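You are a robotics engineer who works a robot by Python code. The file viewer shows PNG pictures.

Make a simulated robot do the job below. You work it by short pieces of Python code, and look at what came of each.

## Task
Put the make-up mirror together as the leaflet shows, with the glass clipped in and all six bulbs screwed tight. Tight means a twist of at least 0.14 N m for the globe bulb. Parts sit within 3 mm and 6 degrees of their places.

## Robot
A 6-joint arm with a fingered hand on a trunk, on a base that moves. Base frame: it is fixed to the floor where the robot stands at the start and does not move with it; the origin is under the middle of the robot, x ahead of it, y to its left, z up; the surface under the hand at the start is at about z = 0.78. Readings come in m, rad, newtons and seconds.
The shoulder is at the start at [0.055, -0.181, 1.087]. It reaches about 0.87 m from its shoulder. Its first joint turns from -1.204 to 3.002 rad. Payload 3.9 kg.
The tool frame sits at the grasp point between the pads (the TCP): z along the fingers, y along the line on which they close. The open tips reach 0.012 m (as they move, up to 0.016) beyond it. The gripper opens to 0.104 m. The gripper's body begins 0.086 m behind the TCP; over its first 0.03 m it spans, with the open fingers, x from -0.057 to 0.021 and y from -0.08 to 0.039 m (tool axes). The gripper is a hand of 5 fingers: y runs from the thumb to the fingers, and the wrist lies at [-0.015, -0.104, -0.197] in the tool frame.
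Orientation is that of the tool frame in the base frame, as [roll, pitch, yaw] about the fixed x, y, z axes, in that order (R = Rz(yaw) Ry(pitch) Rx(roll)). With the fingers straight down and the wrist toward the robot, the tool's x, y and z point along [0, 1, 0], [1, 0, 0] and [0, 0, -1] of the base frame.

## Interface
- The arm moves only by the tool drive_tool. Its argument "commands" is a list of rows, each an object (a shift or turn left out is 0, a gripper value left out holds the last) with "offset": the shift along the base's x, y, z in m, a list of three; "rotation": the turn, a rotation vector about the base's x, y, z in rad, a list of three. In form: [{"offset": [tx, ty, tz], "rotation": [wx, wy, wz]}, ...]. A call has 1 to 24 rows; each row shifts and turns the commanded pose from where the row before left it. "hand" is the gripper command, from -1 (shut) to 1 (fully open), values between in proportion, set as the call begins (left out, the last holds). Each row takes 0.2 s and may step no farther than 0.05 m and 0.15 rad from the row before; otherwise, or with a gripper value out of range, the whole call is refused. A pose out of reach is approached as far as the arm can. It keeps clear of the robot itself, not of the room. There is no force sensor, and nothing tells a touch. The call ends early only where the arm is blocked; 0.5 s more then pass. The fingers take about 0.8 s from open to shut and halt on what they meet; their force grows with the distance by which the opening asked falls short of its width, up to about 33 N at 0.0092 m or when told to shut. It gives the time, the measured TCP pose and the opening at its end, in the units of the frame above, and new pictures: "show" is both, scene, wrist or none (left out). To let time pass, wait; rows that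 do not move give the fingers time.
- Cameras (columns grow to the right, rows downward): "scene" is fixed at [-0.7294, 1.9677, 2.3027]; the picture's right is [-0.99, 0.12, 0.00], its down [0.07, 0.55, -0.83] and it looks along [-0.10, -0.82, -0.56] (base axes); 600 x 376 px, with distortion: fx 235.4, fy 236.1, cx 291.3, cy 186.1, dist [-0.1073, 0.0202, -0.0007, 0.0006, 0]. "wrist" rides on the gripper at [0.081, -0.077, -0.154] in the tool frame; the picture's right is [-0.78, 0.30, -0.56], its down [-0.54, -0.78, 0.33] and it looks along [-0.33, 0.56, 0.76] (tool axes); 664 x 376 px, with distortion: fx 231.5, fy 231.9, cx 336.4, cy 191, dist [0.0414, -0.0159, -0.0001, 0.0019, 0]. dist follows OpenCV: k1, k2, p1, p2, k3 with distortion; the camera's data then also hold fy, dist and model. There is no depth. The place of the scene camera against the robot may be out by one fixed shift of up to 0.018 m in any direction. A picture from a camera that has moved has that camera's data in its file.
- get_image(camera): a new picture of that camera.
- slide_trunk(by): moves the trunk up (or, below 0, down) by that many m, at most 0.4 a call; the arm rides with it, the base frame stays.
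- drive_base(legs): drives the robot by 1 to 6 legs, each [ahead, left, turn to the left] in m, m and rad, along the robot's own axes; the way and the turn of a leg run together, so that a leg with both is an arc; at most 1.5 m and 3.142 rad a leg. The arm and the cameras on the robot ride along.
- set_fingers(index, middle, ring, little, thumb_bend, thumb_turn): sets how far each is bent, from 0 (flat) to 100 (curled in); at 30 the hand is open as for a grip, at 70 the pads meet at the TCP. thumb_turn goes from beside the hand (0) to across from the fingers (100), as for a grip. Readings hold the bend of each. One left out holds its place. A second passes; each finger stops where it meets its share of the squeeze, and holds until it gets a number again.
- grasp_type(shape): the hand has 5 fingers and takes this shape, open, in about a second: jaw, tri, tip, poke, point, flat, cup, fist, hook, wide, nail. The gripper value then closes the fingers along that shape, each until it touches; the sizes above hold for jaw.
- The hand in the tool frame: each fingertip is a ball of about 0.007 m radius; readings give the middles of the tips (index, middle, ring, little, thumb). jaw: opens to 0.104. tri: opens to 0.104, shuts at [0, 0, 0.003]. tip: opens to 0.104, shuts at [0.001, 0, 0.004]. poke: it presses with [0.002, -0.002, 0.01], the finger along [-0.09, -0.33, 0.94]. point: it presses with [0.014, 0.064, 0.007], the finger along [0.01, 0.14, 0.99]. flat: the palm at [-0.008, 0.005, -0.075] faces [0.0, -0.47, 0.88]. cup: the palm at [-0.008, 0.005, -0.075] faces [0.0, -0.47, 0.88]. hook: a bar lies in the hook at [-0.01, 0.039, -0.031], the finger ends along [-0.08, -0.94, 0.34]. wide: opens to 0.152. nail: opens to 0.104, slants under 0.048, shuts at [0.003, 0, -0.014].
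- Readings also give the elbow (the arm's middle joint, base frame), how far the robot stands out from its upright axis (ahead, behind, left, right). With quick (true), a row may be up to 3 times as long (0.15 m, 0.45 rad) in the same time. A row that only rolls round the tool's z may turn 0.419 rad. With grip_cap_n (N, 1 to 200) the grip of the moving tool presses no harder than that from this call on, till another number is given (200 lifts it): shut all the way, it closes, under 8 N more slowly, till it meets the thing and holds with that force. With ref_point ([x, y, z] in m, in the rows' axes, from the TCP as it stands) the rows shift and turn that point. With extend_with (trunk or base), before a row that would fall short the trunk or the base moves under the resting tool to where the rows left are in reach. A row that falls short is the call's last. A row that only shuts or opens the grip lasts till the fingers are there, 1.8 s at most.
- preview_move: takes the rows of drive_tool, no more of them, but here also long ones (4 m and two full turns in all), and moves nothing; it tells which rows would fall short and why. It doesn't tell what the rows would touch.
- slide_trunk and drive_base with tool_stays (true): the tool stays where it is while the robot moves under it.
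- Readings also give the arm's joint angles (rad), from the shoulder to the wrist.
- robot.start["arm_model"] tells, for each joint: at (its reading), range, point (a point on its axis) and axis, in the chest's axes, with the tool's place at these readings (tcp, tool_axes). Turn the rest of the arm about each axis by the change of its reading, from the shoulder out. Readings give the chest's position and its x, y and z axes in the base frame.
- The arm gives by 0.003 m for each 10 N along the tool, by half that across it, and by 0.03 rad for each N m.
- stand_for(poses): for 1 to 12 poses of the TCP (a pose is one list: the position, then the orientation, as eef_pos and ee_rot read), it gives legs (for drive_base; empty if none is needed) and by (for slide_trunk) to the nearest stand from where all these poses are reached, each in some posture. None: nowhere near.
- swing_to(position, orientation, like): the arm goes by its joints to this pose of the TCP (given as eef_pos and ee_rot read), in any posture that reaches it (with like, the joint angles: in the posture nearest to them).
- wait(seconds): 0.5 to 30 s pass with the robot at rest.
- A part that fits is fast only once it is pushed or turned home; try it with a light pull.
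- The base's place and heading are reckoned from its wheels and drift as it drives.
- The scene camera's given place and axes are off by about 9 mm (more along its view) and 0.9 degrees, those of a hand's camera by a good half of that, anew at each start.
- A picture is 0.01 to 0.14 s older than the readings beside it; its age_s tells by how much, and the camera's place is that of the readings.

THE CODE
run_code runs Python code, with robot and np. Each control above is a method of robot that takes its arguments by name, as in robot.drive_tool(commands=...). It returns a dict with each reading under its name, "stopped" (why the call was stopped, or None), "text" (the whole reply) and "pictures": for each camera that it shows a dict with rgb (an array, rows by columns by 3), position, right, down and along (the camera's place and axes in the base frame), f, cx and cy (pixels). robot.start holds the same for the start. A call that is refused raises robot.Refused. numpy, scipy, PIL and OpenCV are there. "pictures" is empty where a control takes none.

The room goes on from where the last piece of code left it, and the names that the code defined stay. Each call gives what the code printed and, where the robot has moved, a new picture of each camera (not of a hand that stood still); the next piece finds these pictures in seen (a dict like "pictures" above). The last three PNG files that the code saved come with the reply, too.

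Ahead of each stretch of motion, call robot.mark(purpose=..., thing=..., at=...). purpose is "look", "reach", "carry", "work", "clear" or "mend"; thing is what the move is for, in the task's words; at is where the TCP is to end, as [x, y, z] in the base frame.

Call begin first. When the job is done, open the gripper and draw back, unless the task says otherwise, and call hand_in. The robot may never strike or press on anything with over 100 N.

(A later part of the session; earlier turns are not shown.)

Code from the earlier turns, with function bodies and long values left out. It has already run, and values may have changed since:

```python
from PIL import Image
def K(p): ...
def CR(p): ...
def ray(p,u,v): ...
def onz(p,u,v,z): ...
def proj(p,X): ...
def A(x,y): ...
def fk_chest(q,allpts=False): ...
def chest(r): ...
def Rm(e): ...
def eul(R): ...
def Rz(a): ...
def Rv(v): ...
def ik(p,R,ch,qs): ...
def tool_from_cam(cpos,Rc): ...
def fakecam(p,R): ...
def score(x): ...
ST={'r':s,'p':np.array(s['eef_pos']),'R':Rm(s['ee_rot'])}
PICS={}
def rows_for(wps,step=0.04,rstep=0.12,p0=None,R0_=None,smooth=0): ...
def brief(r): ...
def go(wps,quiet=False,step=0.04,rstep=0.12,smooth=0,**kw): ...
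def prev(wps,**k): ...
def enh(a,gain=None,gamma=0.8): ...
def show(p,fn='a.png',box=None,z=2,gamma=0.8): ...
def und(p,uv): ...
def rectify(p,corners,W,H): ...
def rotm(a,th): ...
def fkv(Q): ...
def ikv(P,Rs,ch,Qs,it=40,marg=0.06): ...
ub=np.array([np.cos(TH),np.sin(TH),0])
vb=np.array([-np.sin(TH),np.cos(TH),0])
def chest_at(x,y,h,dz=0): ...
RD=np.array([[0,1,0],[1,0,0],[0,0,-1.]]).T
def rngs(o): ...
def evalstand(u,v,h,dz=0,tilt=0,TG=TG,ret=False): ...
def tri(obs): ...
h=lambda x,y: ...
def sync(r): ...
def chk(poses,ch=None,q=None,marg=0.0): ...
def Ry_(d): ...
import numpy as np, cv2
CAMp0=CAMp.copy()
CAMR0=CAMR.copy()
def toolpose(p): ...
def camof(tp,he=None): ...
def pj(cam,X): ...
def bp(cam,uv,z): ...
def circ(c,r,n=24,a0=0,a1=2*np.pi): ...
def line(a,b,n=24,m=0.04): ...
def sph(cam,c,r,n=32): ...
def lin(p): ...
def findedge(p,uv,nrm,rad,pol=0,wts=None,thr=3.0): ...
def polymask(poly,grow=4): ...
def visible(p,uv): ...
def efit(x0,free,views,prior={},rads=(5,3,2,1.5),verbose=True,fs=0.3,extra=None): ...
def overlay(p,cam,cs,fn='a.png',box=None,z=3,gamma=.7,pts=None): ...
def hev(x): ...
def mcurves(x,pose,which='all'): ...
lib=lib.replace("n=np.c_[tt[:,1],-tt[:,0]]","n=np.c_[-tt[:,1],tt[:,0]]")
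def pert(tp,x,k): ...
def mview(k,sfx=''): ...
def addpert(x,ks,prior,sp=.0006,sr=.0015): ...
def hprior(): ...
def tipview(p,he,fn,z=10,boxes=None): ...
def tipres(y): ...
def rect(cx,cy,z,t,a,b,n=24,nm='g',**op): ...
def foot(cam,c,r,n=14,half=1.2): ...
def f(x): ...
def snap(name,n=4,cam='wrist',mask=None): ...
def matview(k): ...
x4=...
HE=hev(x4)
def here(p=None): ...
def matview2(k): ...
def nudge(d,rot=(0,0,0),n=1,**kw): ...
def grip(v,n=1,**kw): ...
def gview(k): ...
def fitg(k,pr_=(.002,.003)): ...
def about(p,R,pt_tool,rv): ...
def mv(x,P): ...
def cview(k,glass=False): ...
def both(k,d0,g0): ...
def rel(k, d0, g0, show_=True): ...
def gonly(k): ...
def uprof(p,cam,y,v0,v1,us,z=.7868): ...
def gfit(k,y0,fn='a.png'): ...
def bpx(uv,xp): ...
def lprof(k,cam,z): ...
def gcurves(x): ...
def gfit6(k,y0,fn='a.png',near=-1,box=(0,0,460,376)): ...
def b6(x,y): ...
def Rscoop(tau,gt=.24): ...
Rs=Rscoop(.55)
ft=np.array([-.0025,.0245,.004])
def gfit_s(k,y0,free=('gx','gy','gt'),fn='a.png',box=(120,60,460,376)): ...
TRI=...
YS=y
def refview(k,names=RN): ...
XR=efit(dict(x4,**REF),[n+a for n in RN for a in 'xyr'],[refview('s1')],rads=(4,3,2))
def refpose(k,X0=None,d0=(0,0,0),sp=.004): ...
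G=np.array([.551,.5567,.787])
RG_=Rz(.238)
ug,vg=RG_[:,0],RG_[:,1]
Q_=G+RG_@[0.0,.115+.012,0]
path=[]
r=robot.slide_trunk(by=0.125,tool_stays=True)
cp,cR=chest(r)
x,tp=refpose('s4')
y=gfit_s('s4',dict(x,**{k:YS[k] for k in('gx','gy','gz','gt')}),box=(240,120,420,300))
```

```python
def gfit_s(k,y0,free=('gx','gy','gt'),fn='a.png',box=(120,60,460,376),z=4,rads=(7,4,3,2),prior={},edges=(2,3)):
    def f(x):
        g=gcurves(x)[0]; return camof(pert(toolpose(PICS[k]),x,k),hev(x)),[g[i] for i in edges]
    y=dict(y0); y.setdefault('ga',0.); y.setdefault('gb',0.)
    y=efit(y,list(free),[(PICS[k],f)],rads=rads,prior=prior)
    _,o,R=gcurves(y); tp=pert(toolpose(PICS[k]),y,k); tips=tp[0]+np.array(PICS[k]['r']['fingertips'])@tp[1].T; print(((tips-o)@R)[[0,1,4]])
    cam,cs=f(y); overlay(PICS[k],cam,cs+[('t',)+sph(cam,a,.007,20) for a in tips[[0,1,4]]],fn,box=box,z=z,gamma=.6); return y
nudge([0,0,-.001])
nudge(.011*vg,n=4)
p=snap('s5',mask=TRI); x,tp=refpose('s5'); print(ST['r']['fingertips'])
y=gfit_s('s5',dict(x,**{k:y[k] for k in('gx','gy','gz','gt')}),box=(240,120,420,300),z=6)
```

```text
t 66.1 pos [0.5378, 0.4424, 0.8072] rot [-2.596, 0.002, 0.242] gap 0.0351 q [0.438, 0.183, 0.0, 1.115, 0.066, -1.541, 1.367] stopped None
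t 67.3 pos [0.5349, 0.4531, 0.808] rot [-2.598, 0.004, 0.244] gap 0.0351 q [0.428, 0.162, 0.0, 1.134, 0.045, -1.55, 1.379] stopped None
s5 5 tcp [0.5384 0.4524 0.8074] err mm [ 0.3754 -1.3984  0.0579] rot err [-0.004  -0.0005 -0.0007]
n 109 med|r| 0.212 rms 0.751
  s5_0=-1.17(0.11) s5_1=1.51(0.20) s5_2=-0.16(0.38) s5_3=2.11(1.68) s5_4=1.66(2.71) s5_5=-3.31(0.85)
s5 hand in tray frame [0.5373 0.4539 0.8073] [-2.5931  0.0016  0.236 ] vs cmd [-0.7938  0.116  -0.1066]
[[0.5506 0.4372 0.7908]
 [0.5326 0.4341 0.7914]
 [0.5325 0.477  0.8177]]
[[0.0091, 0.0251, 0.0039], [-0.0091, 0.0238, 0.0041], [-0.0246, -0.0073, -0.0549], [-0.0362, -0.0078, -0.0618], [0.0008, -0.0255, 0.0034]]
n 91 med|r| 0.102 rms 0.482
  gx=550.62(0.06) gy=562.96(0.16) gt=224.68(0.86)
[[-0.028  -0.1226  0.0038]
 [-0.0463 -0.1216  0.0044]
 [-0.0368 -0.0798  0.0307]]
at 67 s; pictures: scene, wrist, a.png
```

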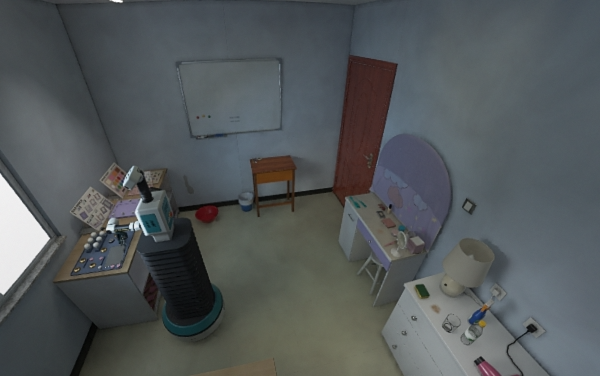

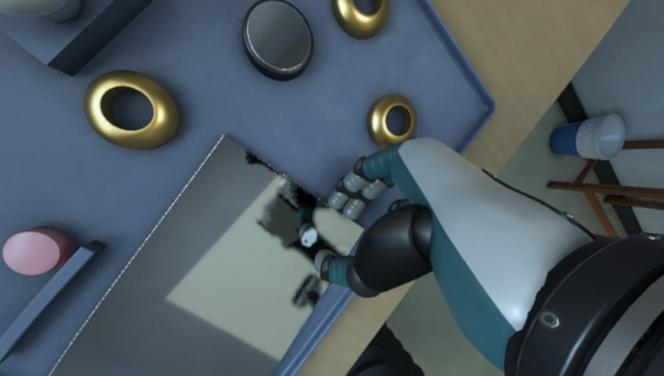

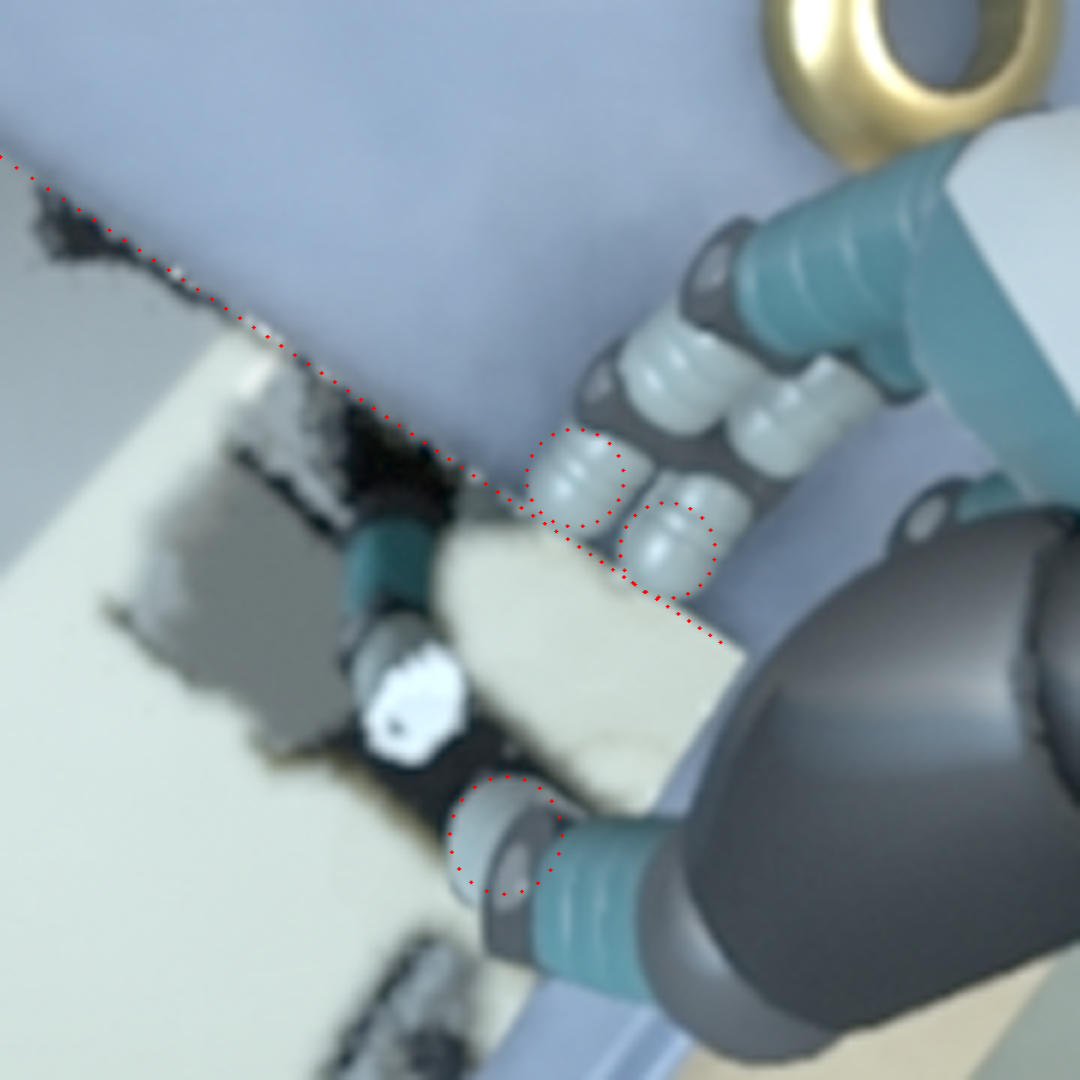

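```python
nudge(-.003*vg+[0,0,-.001]); nudge([0,0,-.004],n=2)
p=snap('s6',mask=TRI); x,tp=refpose('s6'); print(ST['r']['fingertips'])
y=gfit_s('s6',dict(x,**{k:y[k] for k in('gx','gy','gz','gt')}),box=(240,120,420,300),z=6)
```

```text
t 67.7 pos [0.536, 0.4497, 0.8063] rot [-2.596, 0.004, 0.242] gap 0.0348 q [0.431, 0.166, 0.0, 1.127, 0.051, -1.546, 1.375] stopped None
t 68.6 pos [0.5374, 0.4498, 0.8056] rot [-2.596, 0.001, 0.243] gap 0.0337 q [0.433, 0.168, 0.0, 1.119, 0.049, -1.538, 1.375] stopped None
s6 5 tcp [0.5378 0.4501 0.8057] err mm [-0.965  -0.7718  3.2857] rot err [-0.0053 -0.0014 -0.0012]
n 106 med|r| 0.242 rms 0.743
  s6_0=0.38(0.11) s6_1=1.08(0.21) s6_2=0.07(0.38) s6_3=2.92(1.78) s6_4=1.79(2.78) s6_5=-2.75(0.85)
s6 hand in tray frame [0.5382 0.4512 0.8057] [-2.5939  0.0009  0.236 ] vs cmd [-0.5837  0.3084  3.3508]
[[0.5514 0.437  0.7912]
 [0.5341 0.4316 0.7913]
 [0.5335 0.4742 0.8161]]
[[0.0096, 0.0219, 0.0036], [-0.0085, 0.0229, 0.0029], [-0.0246, -0.0073, -0.0549], [-0.0362, -0.0078, -0.0618], [0.0008, -0.0255, 0.0034]]
n 90 med|r| 0.092 rms 0.309
  gx=550.64(0.05) gy=562.67(0.12) gt=224.95(0.90)
[[-0.0273 -0.1226  0.0042]
 [-0.0453 -0.1241  0.0043]
 [-0.0365 -0.0824  0.0291]]
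at 69 s; pictures: scene, wrist, a.png
```

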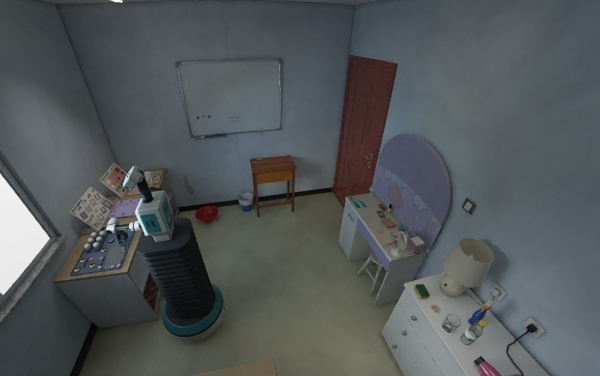

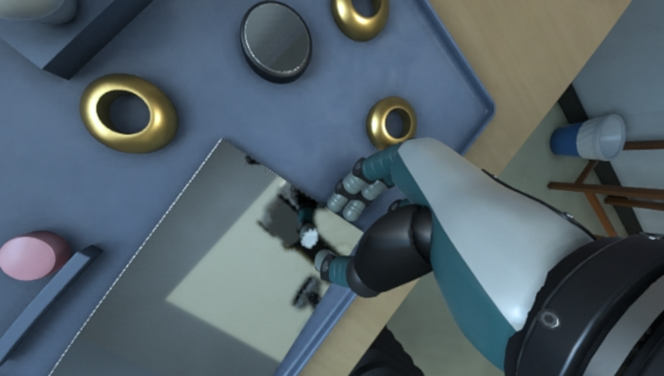

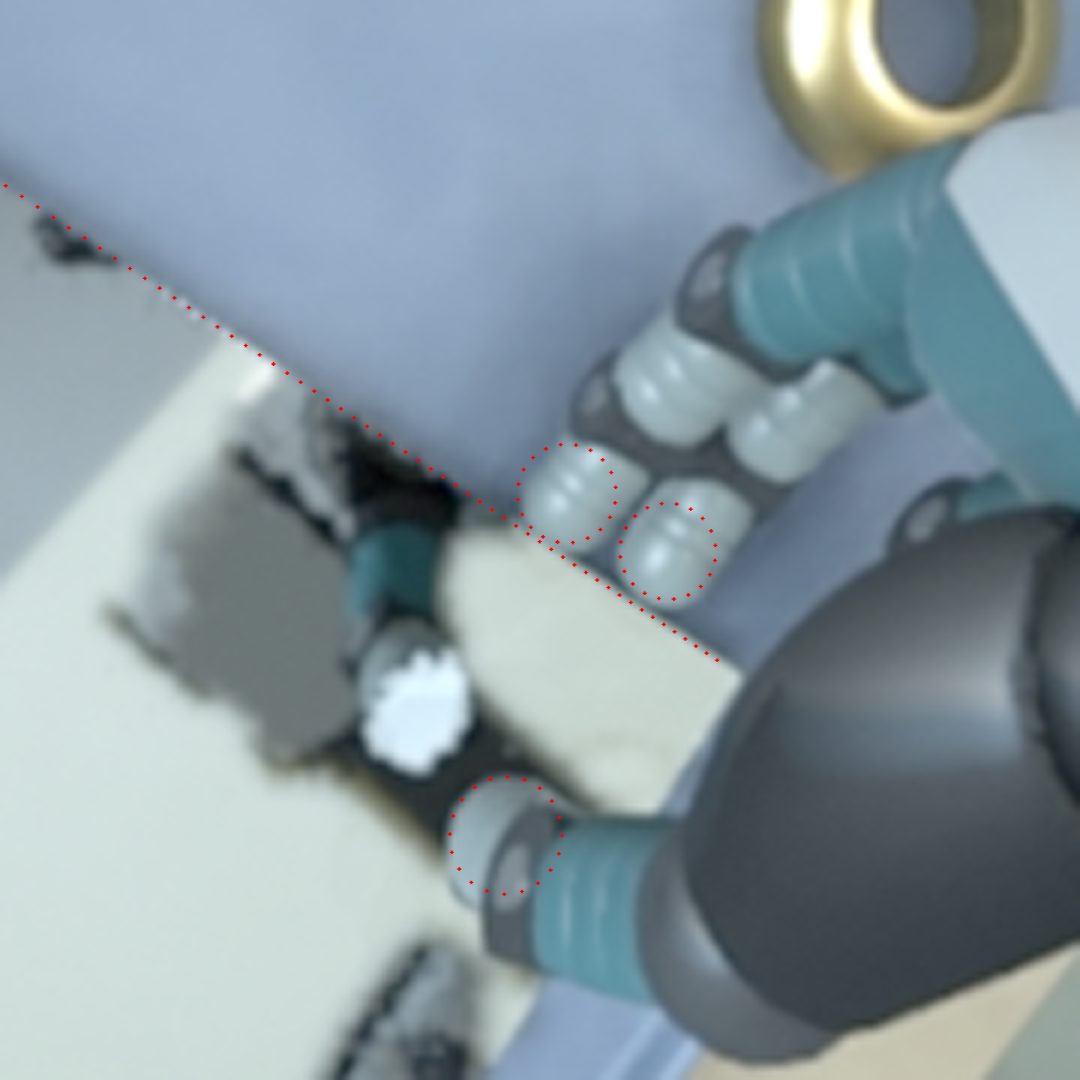

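```python
nudge(.007*vg,n=4)
p=snap('s7',mask=TRI); x,tp=refpose('s7'); print(ST['r']['fingertips'])
y=gfit_s('s7',dict(x,**{k:y[k] for k in('gx','gy','gz','gt')}),box=(140,120,420,340),z=5)
```

```text
t 69.9 pos [0.5368, 0.4542, 0.8087] rot [-2.606, 0.001, 0.24] gap 0.0354 q [0.431, 0.155, 0.0, 1.127, 0.031, -1.545, 1.382] stopped None
s7 5 tcp [0.5389 0.4546 0.8069] err mm [ 1.7639 -3.0665  4.5229] rot err [-0.0135 -0.0066 -0.0028]
n 114 med|r| 0.229 rms 0.717
  s7_0=-0.65(0.11) s7_1=0.50(0.22) s7_2=0.40(0.36) s7_3=3.62(1.77) s7_4=1.09(2.56) s7_5=-3.70(0.88)
s7 hand in tray frame [0.5382 0.4551 0.8073] [-2.6025 -0.003   0.2335] vs cmd [ 1.1121 -2.5685  4.9275]
[[0.5511 0.4383 0.7903]
 [0.5346 0.4332 0.7901]
 [0.5335 0.4782 0.8175]]
[[0.0086, 0.0253, 0.0047], [-0.0086, 0.0264, 0.0042], [-0.0246, -0.0073, -0.0549], [-0.0362, -0.0078, -0.0618], [0.0008, -0.0255, 0.0034]]
n 91 med|r| 0.078 rms 0.324
  gx=550.66(0.05) gy=563.06(0.14) gt=224.44(0.86)
[[-0.0273 -0.1217  0.0033]
 [-0.0445 -0.1231  0.0031]
 [-0.0356 -0.0789  0.0305]]
at 70 s; pictures: scene, wrist, a.png
```

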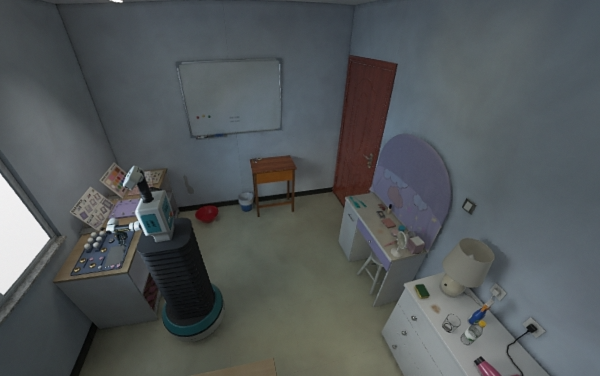

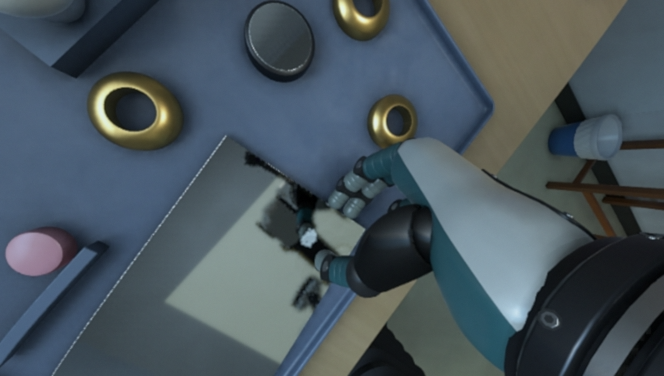

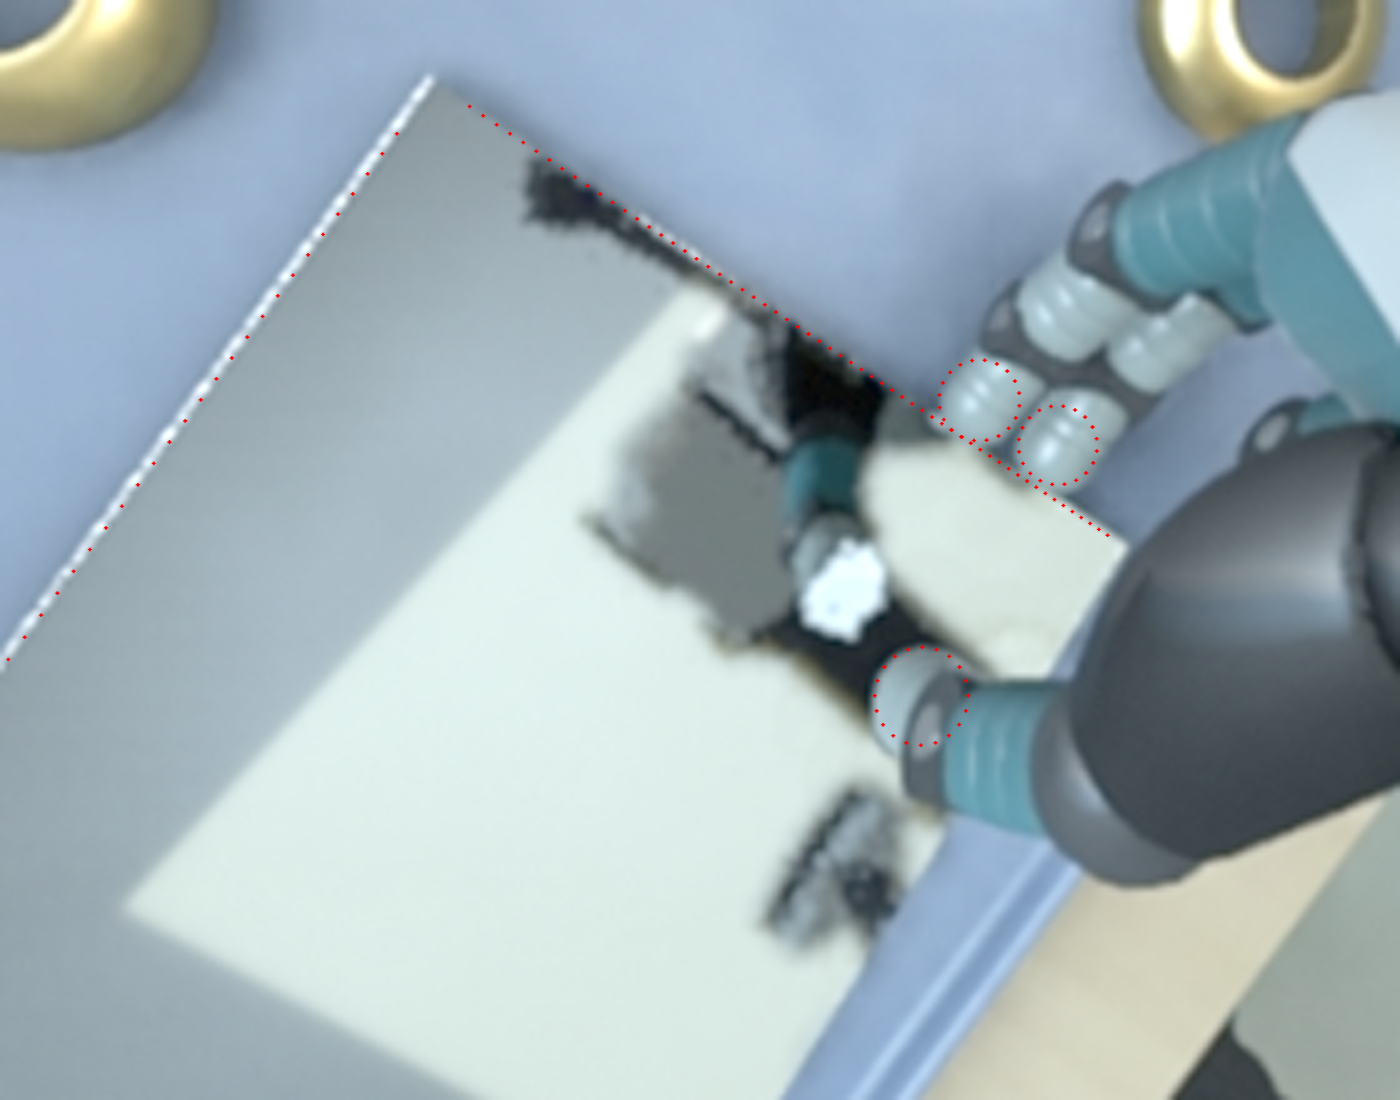

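```python
nudge(.009*vg+[0,0,.0015],n=5)
p=snap('s8',mask=TRI); x,tp=refpose('s8'); print(ST['r']['fingertips'])
y=gfit_s('s8',dict(x,**{k:y[k] for k in('gx','gy','gz','gt')}),box=(140,120,420,340),z=5,rads=(9,5,3,2))
```

```text
t 71.1 pos [0.5339, 0.4635, 0.8077] rot [-2.604, 0.001, 0.241] gap 0.035 q [0.422, 0.136, 0.0, 1.147, 0.016, -1.552, 1.391] stopped None
s8 5 tcp [0.5368 0.4644 0.8077] err mm [ 1.8411 -2.0109  3.8714] rot err [-0.0099 -0.0057 -0.0013]
n 108 med|r| 0.224 rms 0.774
  s8_0=0.21(0.11) s8_1=-0.15(0.20) s8_2=-0.34(0.36) s8_3=1.38(1.83) s8_4=1.13(2.58) s8_5=-3.02(0.94)
s8 hand in tray frame [0.537  0.4642 0.8074] [-2.601  -0.0024  0.2357] vs cmd [ 2.0517 -2.1578  3.5321]
[[0.5499 0.4475 0.7904]
 [0.5334 0.4429 0.7914]
 [0.5323 0.4874 0.8176]]
[[0.0086, 0.0253, 0.0047], [-0.0086, 0.0253, 0.0035], [-0.0246, -0.0073, -0.0549], [-0.0362, -0.0078, -0.0618], [0.0008, -0.0255, 0.0034]]
n 91 med|r| 0.09 rms 0.368
  gx=550.22(0.05) gy=572.59(0.14) gt=212.90(0.87)
[[-0.0267 -0.1222  0.0034]
 [-0.0439 -0.1232  0.0044]
 [-0.0355 -0.0795  0.0306]]
at 71 s; pictures: scene, wrist, a.png
```

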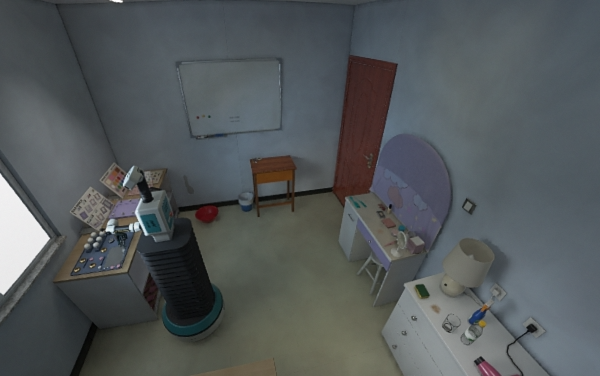

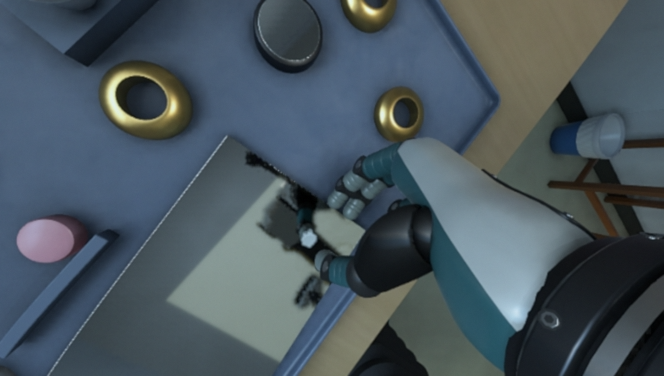

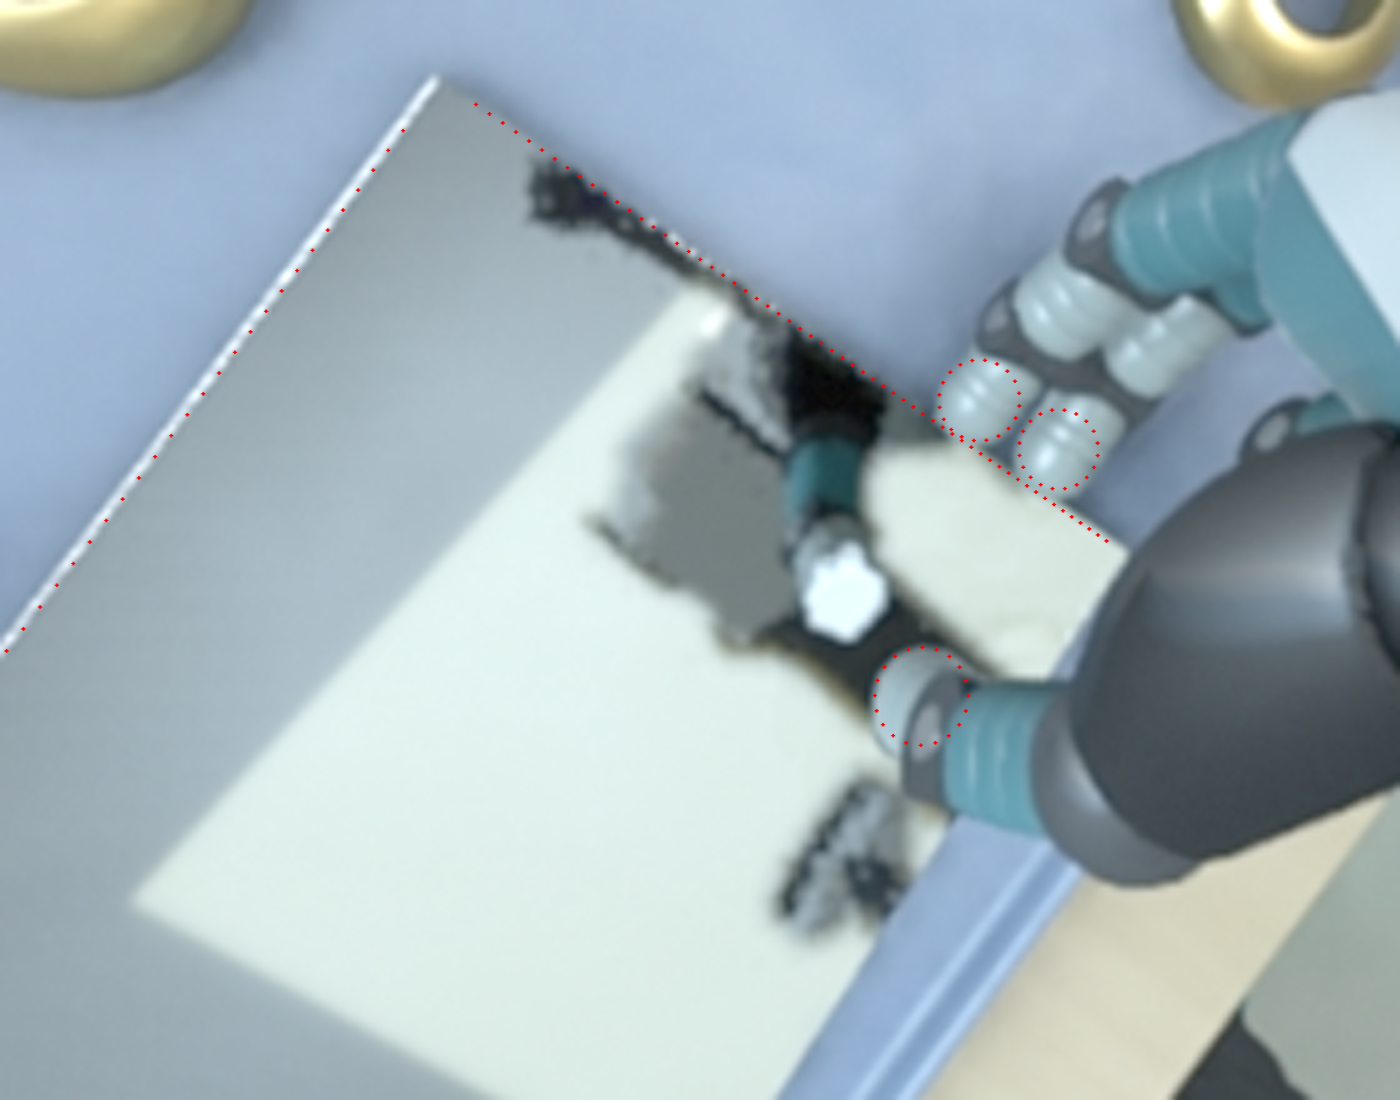

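```python
nudge(.006*vg,n=4)
p=snap('s9',mask=TRI); x,tp=refpose('s9'); print(ST['r']['fingertips'])
y=gfit_s('s9',dict(x,**{k:y[k] for k in('gx','gy','gz','gt')}),box=(140,120,420,340),z=4,rads=(7,5,3,2))
q=snap('sc3',n=6,cam='scene'); show(q,'b.png',box=(60,230,140,285),z=12)
```

```text
t 72.4 pos [0.5327, 0.4684, 0.8085] rot [-2.607, -0.001, 0.243] gap 0.0351 q [0.414, 0.126, 0.0, 1.161, 0.002, -1.553, 1.396] stopped None
s9 5 tcp [0.5365 0.4681 0.807 ] err mm [ 2.8923 -4.1034  3.1533] rot err [-0.0148 -0.0088 -0.0022]
n 104 med|r| 0.239 rms 0.696
  s9_0=0.12(0.12) s9_1=-3.03(0.22) s9_2=-0.15(0.38) s9_3=2.14(1.86) s9_4=0.75(2.50) s9_5=2.46(1.05)
s9 hand in tray frame [0.5366 0.4651 0.8069] [-2.6058 -0.0049  0.2403] vs cmd [ 3.0085 -7.1325  3.0054]
[[0.5495 0.4489 0.7917]
 [0.533  0.4437 0.7909]
 [0.5317 0.4883 0.817 ]]
[[0.0086, 0.0239, 0.0035], [-0.0086, 0.0253, 0.0035], [-0.0246, -0.0073, -0.0549], [-0.0362, -0.0078, -0.0618], [0.0008, -0.0255, 0.0034]]
n 91 med|r| 0.111 rms 0.442
  gx=550.11(0.06) gy=573.16(0.15) gt=211.28(0.88)
[[-0.0267 -0.1213  0.0047]
 [-0.0438 -0.123   0.0039]
 [-0.0358 -0.0791  0.03  ]]
at 72 s; pictures: scene, wrist, a.png, b.png
```

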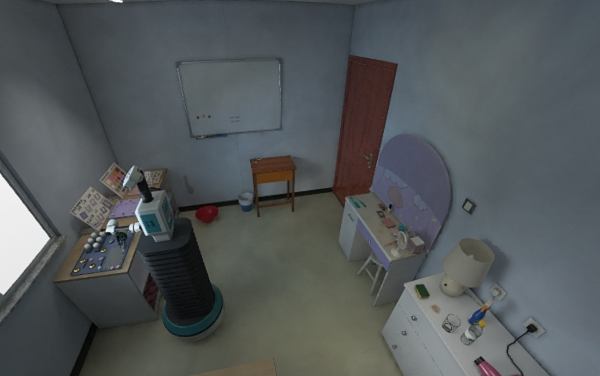

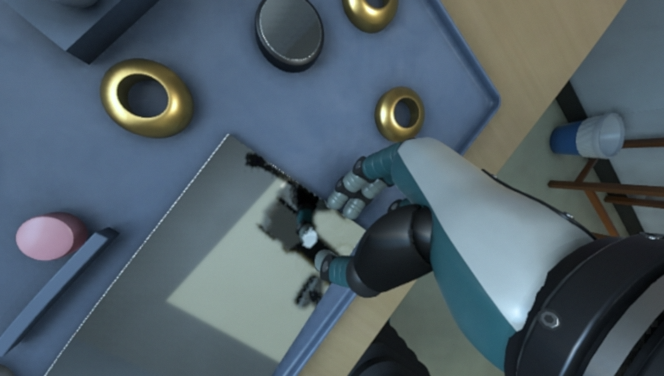

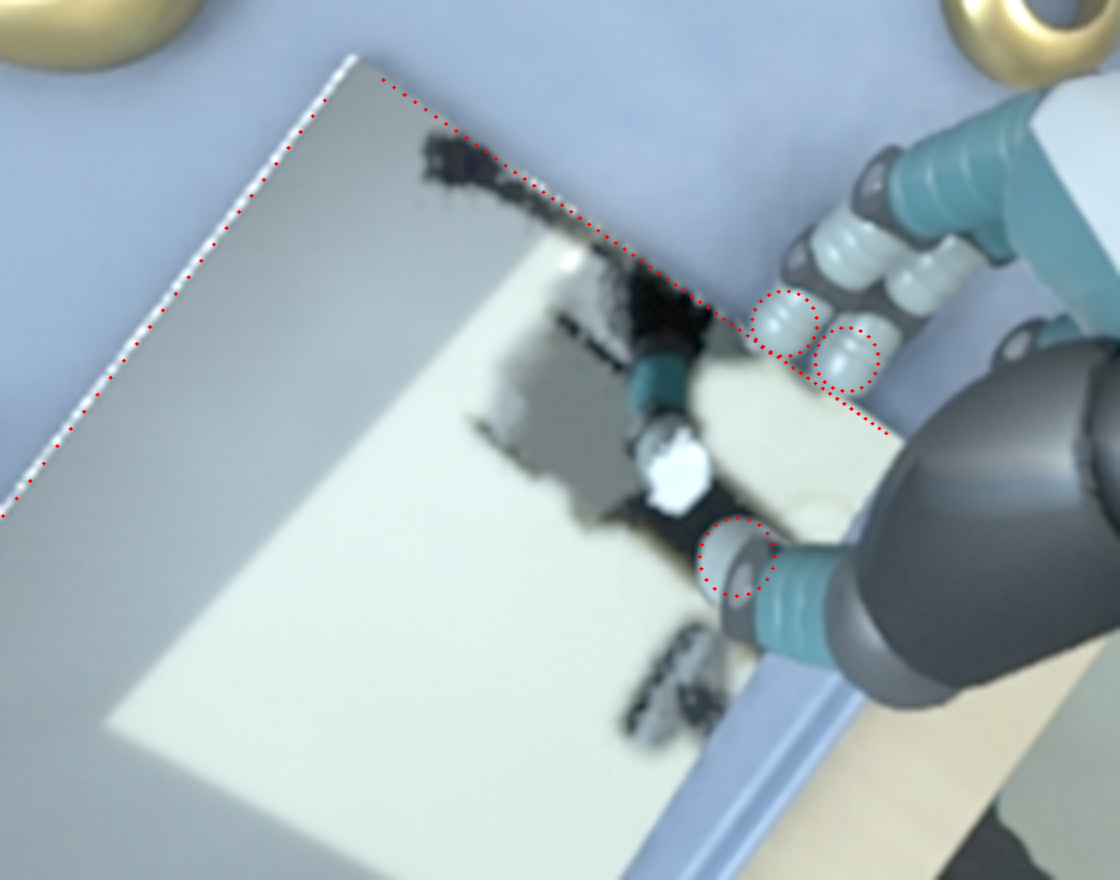

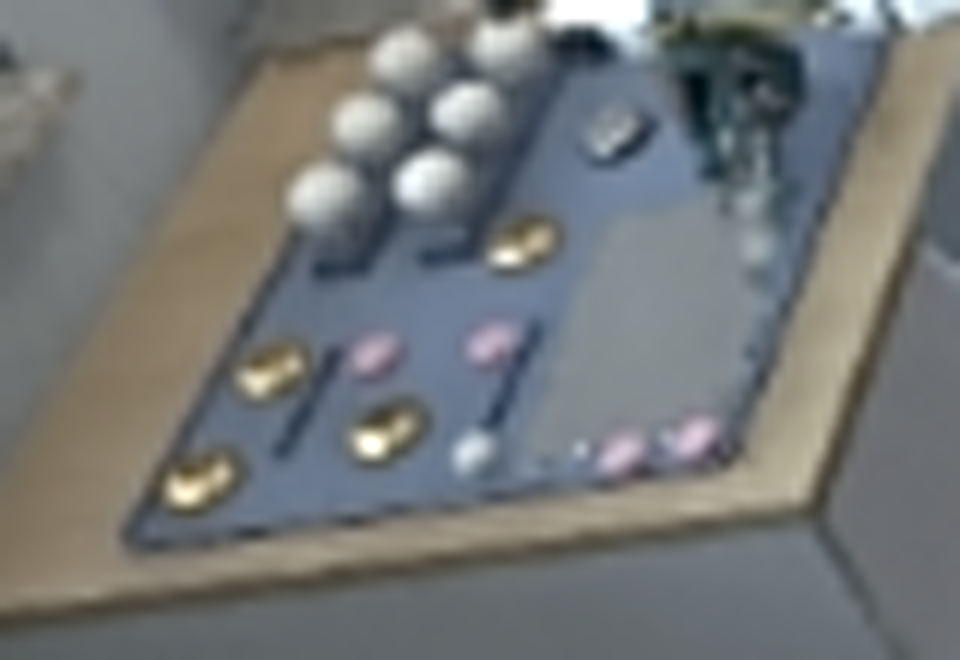

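```python
nudge(.001*vg+[0,0,.011],n=5)
p=snap('s10',mask=TRI); x,tp=refpose('s10',d0=(0,-.005,0)); print(ST['r']['fingertips'])
show(p,'a.png',box=(140,120,420,340),z=4,gamma=.6)
```

```text
t 73.9 pos [0.5308, 0.4737, 0.8146] rot [-2.595, 0.003, 0.243] gap 0.0336 q [0.412, 0.126, 0.0, 1.192, 0.014, -1.59, 1.396] stopped None
s10 5 tcp [0.5352 0.4727 0.8143] err mm [ 1.8202 -0.5399 -0.6147] rot err [-0.0018  0.      0.0015]
n 107 med|r| 0.234 rms 0.684
  s10_0=0.55(0.13) s10_1=-5.13(0.23) s10_2=0.01(0.37) s10_3=0.74(1.69) s10_4=0.74(2.50) s10_5=3.37(1.04)
s10 hand in tray frame [0.5357 0.4675 0.8143] [-2.5925  0.001   0.2449] vs cmd [ 2.3695 -5.6742 -0.5999]
[[0.5478 0.4505 0.7977]
 [0.5318 0.4481 0.7983]
 [0.5308 0.4905 0.8247]]
[[0.0076, 0.0252, 0.004], [-0.0085, 0.0236, 0.0043], [-0.0246, -0.0073, -0.0549], [-0.0362, -0.0078, -0.0618], [0.0008, -0.0255, 0.0034]]
at 74 s; pictures: scene, wrist, a.png
```

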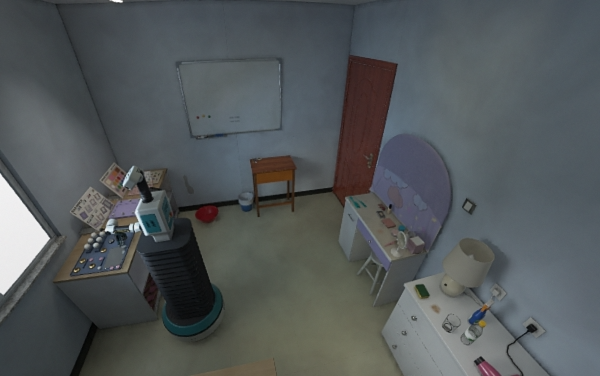

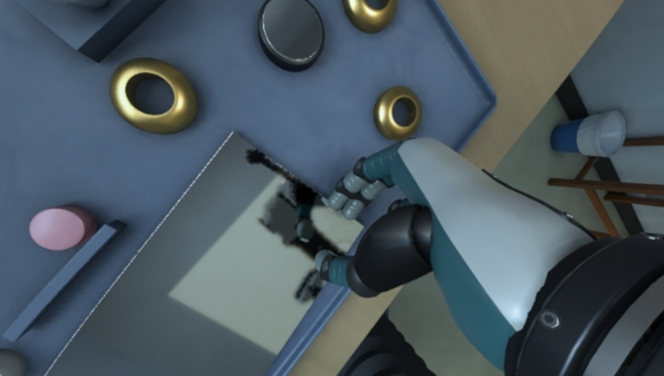

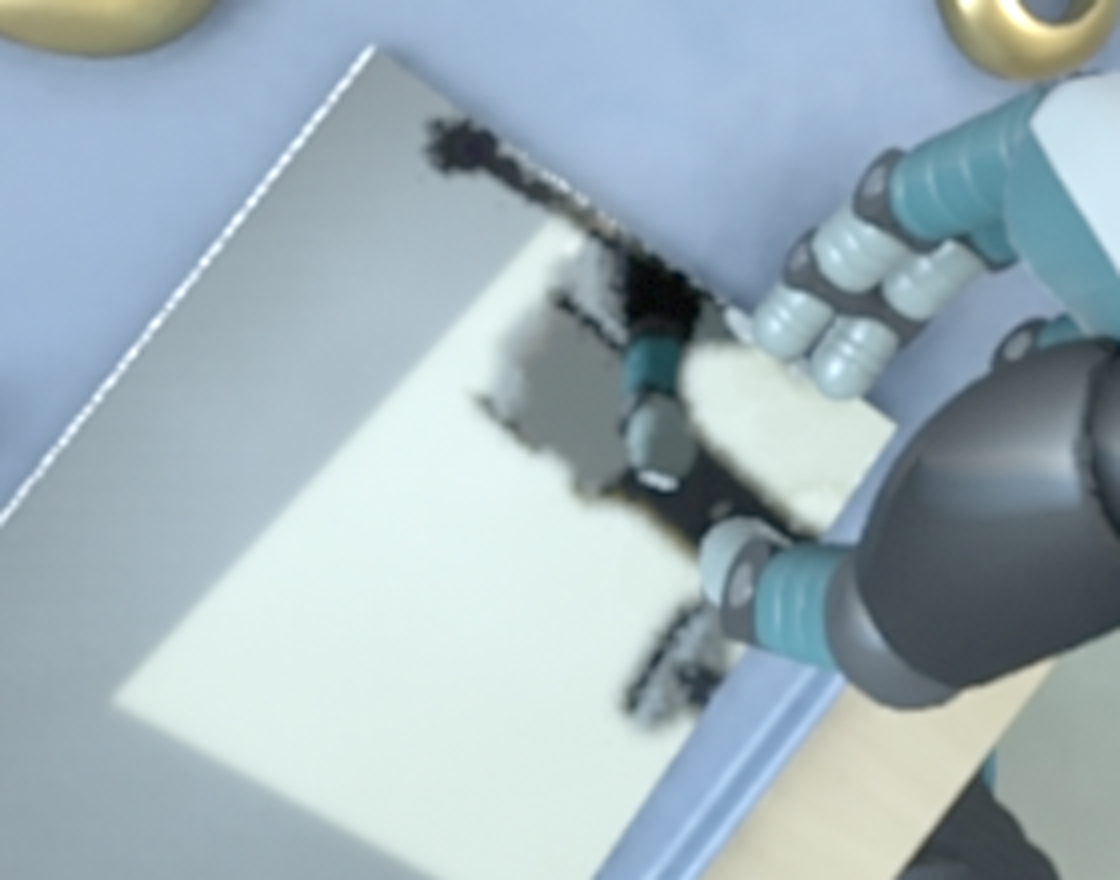

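```python
x,tp=refpose('s10',d0=(0,-.005,0))
y=gfit_s('s10',dict(x,**{k:y[k] for k in('gx','gy','gz','gt')}),fn=None)
# glass and magnifier in the world frame, from this picture
pw=PICS['s10']; yw=gfit_s('s10',dict(x4,gx=y['gx'],gy=y['gy']+.005,gz=.787,gt=y['gt']),fn=None)
xm=efit(dict(XR,magy=XR['magy']+.005),['magx','magy'],[refview('s10',['mag'])],rads=(5,3,2))
G=np.array([yw['gx']-.002,yw['gy'],0]); RG_=Rz(yw['gt']); ug,vg=RG_[:,0],RG_[:,1]; Rg=RG_@RD
mg=np.array([xm['magx']-.002,xm['magy'],0]); print(G,mg)
E=G-.005*ug-.115*vg
poses=[(mg+[0,0,.85],Rg),(mg+[0,0,.796],Rg),(E-.024*vg+[0,0,.796],Rg),(E-.018*vg+[0,0,.812],Rv(.85*ug)@Rg),(E-.008*vg+[0,0,.796],Rg)]
print((Rv(.85*ug)@Rg)[:,2])
chk(poses); print('low trunk'); chk(poses,ch=chest(PICS['g1']['r']))
```

```text
n 107 med|r| 0.234 rms 0.684
  s10_0=0.55(0.13) s10_1=-5.13(0.23) s10_2=0.01(0.37) s10_3=0.74(1.69) s10_4=0.74(2.50) s10_5=3.37(1.04)
s10 hand in tray frame [0.5357 0.4675 0.8143] [-2.5925  0.001   0.2449] vs cmd [ 2.3695 -5.6742 -0.5999]
[[0.5478 0.4505 0.7977]
 [0.5318 0.4481 0.7983]
 [0.5308 0.4905 0.8247]]
n 95 med|r| 0.1 rms 0.531
  gx=549.56(0.06) gy=573.45(0.17) gt=206.21(0.82)
[[-0.0269 -0.1199  0.0107]
 [-0.0431 -0.119   0.0113]
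 [-0.0353 -0.0773  0.0377]]
n 95 med|r| 0.094 rms 0.532
  gx=549.38(0.06) gy=578.51(0.17) gt=202.99(0.82)
[[-0.0269 -0.1199  0.0107]
 [-0.0431 -0.119   0.0113]
 [-0.0354 -0.0773  0.0376]]
n 26 med|r| 0.361 rms 0.852
  magx=668.88(0.22) magy=393.42(0.19)
[0.5474 0.5785 0.    ] [0.6669 0.3934 0.    ]
[-0.1515  0.7359 -0.66  ]
[0.667 0.393 0.85 ] [ 0.66  0.3   0.    0.81  0.47 -0.88 -0.38] OK
[0.667 0.393 0.796] [ 0.88  0.28  0.    0.3   0.6  -0.59 -0.65] FAIL 0.021
[0.571 0.441 0.796] [ 0.25  0.24  0.    1.27  0.35 -0.9  -0.2 ] OK
[0.569 0.447 0.812] [ 0.63  0.47  0.    0.5   1.5  -1.16 -0.68] FAIL 0.038
[0.567 0.457 0.796] [ 0.24  0.21  0.    1.3   0.31 -0.91 -0.18] OK
low trunk
[0.667 0.393 0.85 ] [ 0.64  0.39  0.    1.32  0.46 -1.29 -0.18] OK
[0.667 0.393 0.796] [ 0.61  0.36  0.    1.2   0.46 -1.15 -0.23] OK
[0.571 0.441 0.796] [ 0.26  0.34  0.    1.72  0.38 -1.28 -0.03] OK
[0.569 0.447 0.812] [ 0.36  0.66  0.    1.32  1.53 -1.17 -0.09] OK
[0.567 0.457 0.796] [ 0.26  0.3   0.    1.74  0.33 -1.3  -0.03] OK
at 74 s; pictures: none, as the robot has not moved
```

```python
here(PICS['s10'])
robot.mark(purpose='mend',thing='magnifying mirror (as a prop under the glass)',at=[0.667,0.393,0.796])
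Ph=mg-.012*ug-.004*vg+[0,0,.865]
r=go([(ST['p']-.006*vg+[0,0,.02],ST['R'],.01),(Ph,Rg)],hand=0.08)
r=robot.slide_trunk(by=-0.125,tool_stays=True); ST['r']=r; brief(r); print(r['fingertips'])
p=snap('a1'); show(p)
```

```text
t 77.8 pos [0.6502, 0.3877, 0.8666] rot [-3.141, 0.003, 1.775] gap 0.054 q [0.546, 0.333, 0.0, 1.051, 0.457, -0.993, -0.3] stopped None
  err mm [-5.7376  0.6149  1.6   ] rad [-0.0031 -0.      0.0012]
t 80.3 pos [0.6513, 0.3879, 0.867] rot [3.141, 0.003, 1.774] gap 0.054 q [0.583, 0.431, 0.0, 1.464, 0.485, -1.36, -0.127] stopped None
[[0.0074, 0.0351, 0.004], [-0.0082, 0.0358, 0.0036], [-0.0246, -0.0073, -0.0549], [-0.0362, -0.0078, -0.0618], [-0.0008, -0.036, 0.0021]]
a1 5 tcp [0.652  0.3888 0.8667] err mm [-3.964   1.726   1.6694] rot err [ 0.0013  0.0012 -0.0026]
at 80 s; pictures: scene, wrist, a.png
```

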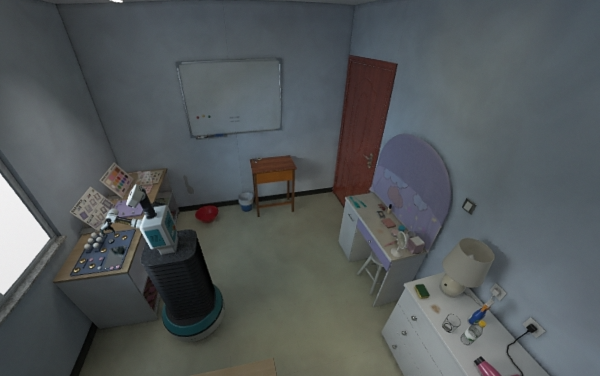

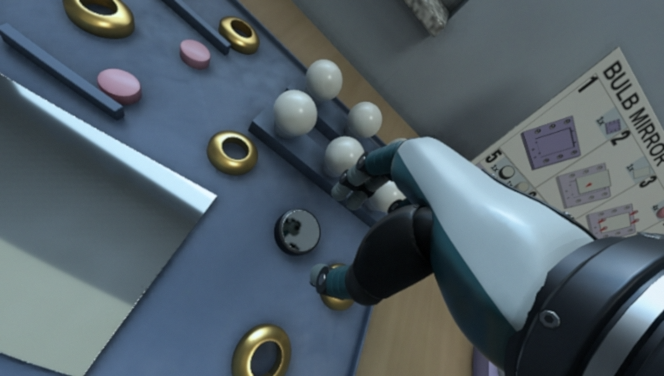

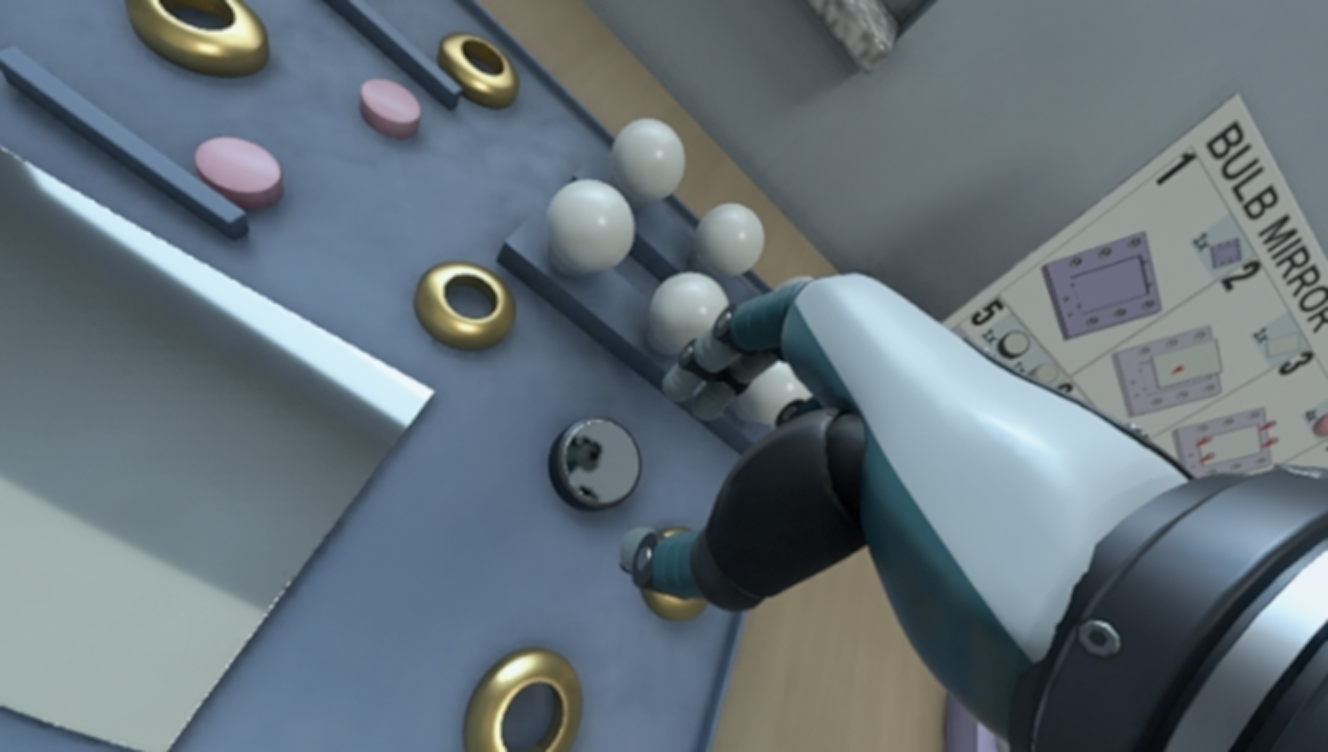

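```python
lib=lib.replace("a=2*np.pi*np.arange(n)/n; cc=c-d","a=-2*np.pi*np.arange(n)/n; cc=c-d").replace("np.sin(a)[:,None]*e2),-np.sin(a)[:,None]*e1+np.cos(a)[:,None]*e2","np.sin(a)[:,None]*e2),np.sin(a)[:,None]*e1-np.cos(a)[:,None]*e2")
_HE=HE.copy(); _C=(CAMp0.copy(),CAMR0.copy()); exec(lib); HE=_HE; open('lib.py','w').write(lib)
def cyl_sil(cam,c,r,z0,z1,n=16,m=.15):
    a=np.arctan2(cam[0][1]-c[1],cam[0][0]-c[0])
    return circ([c[0],c[1],z0],r,n,a-np.pi/2+m,a+np.pi/2-m),circ([c[0],c[1],z1],r,n,a+np.pi/2+m,a+3*np.pi/2-m)
def magview(k,sfx=''):
    p=PICS[k]; tp=toolpose(p)
    def f(x):
        cam=camof(pert(tp,x,k),hev(x)); a,b=cyl_sil(cam,[x['ax'+sfx],x['ay'+sfx]],x['ar'],x['az0'],x['az1'])
        return cam,[('lo',)+a+(dict(pol=1),),('hi',)+b+(dict(pol=1),)]
    return p,f
x=dict(x4,ax=.666,ay=.393,ar=.022,az0=.783,az1=.795)
c=bp(camof(toolpose(PICS['s2'])),[(267.5,58)],.792)[0]; x.update(ax2=c[0],ay2=c[1]); c=bp(camof(toolpose(PICS['g1'])),[(333.5,202.5)],.789)[0]; x.update(ax3=c[0],ay3=c[1])
xa=efit(x,['ax','ay','ax2','ay2','ax3','ay3','ar','az1'],[magview('a1'),magview('s2','2'),magview('g1','3')],rads=(5,3,2,1.5))
Image.fromarray(np.hstack([overlay(PICS[k],*magview(k,sf)[1](xa),None,box=b,z=8,gamma=.55) for k,sf,b in(('a1','',(255,190,340,275)),('s2','2',(225,15,310,100)))])).save('a.png')
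cam=camof(toolpose(PICS['a1']))
c=bp(cam,[(295,112)],.84)[0]
yb=efit(dict(bx=c[0],by=c[1],bz=.84,br=.022),['bx','by','br'],[(PICS['a1'],lambda x:(cam,[('b',)+sph(cam,[x['bx'],x['by'],x['bz']],x['br'])+(dict(wts=[-1,0,0]),)]))],rads=(4,2))
print((bp(cam,[(295,112),(345,156),(384,195)],.84)-[xa['ax'],xa['ay'],0])@RG_,(bp(cam,[(250,130),(370,226)],.783)-[xa['ax'],xa['ay'],0])@RG_)
ya=gfit_s('a1',dict(x4,gx=G[0],gy=G[1],gz=.787,gt=yw['gt']),fn=None,edges=(1,2,3))
```

```text
n 67 med|r| 0.185 rms 0.521
  ax=673.62(0.81) ay=390.49(0.50) ax2=675.21(0.58) ay2=383.75(0.51) ax3=654.15(0.76) ay3=390.96(0.52) ar=25.01(0.62) az1=778.05(2.43)
n 30 med|r| 0.081 rms 0.567
  bx=734.85(0.30) by=482.26(0.16) br=21.87(0.13)
[[ 0.0797  0.0783  0.84  ]
 [ 0.0736  0.0093  0.84  ]
 [ 0.0617 -0.0546  0.84  ]] [[ 0.0703  0.1068  0.783 ]
 [ 0.052  -0.087   0.783 ]]
n 112 med|r| 0.11 rms 0.347
  gx=546.75(0.09) gy=577.34(0.06) gt=202.98(1.10)
[[ 0.1002 -0.1986  0.0757]
 [ 0.1008 -0.2142  0.076 ]
 [ 0.0291 -0.2066  0.0776]]
at 80 s; pictures: a.png
```

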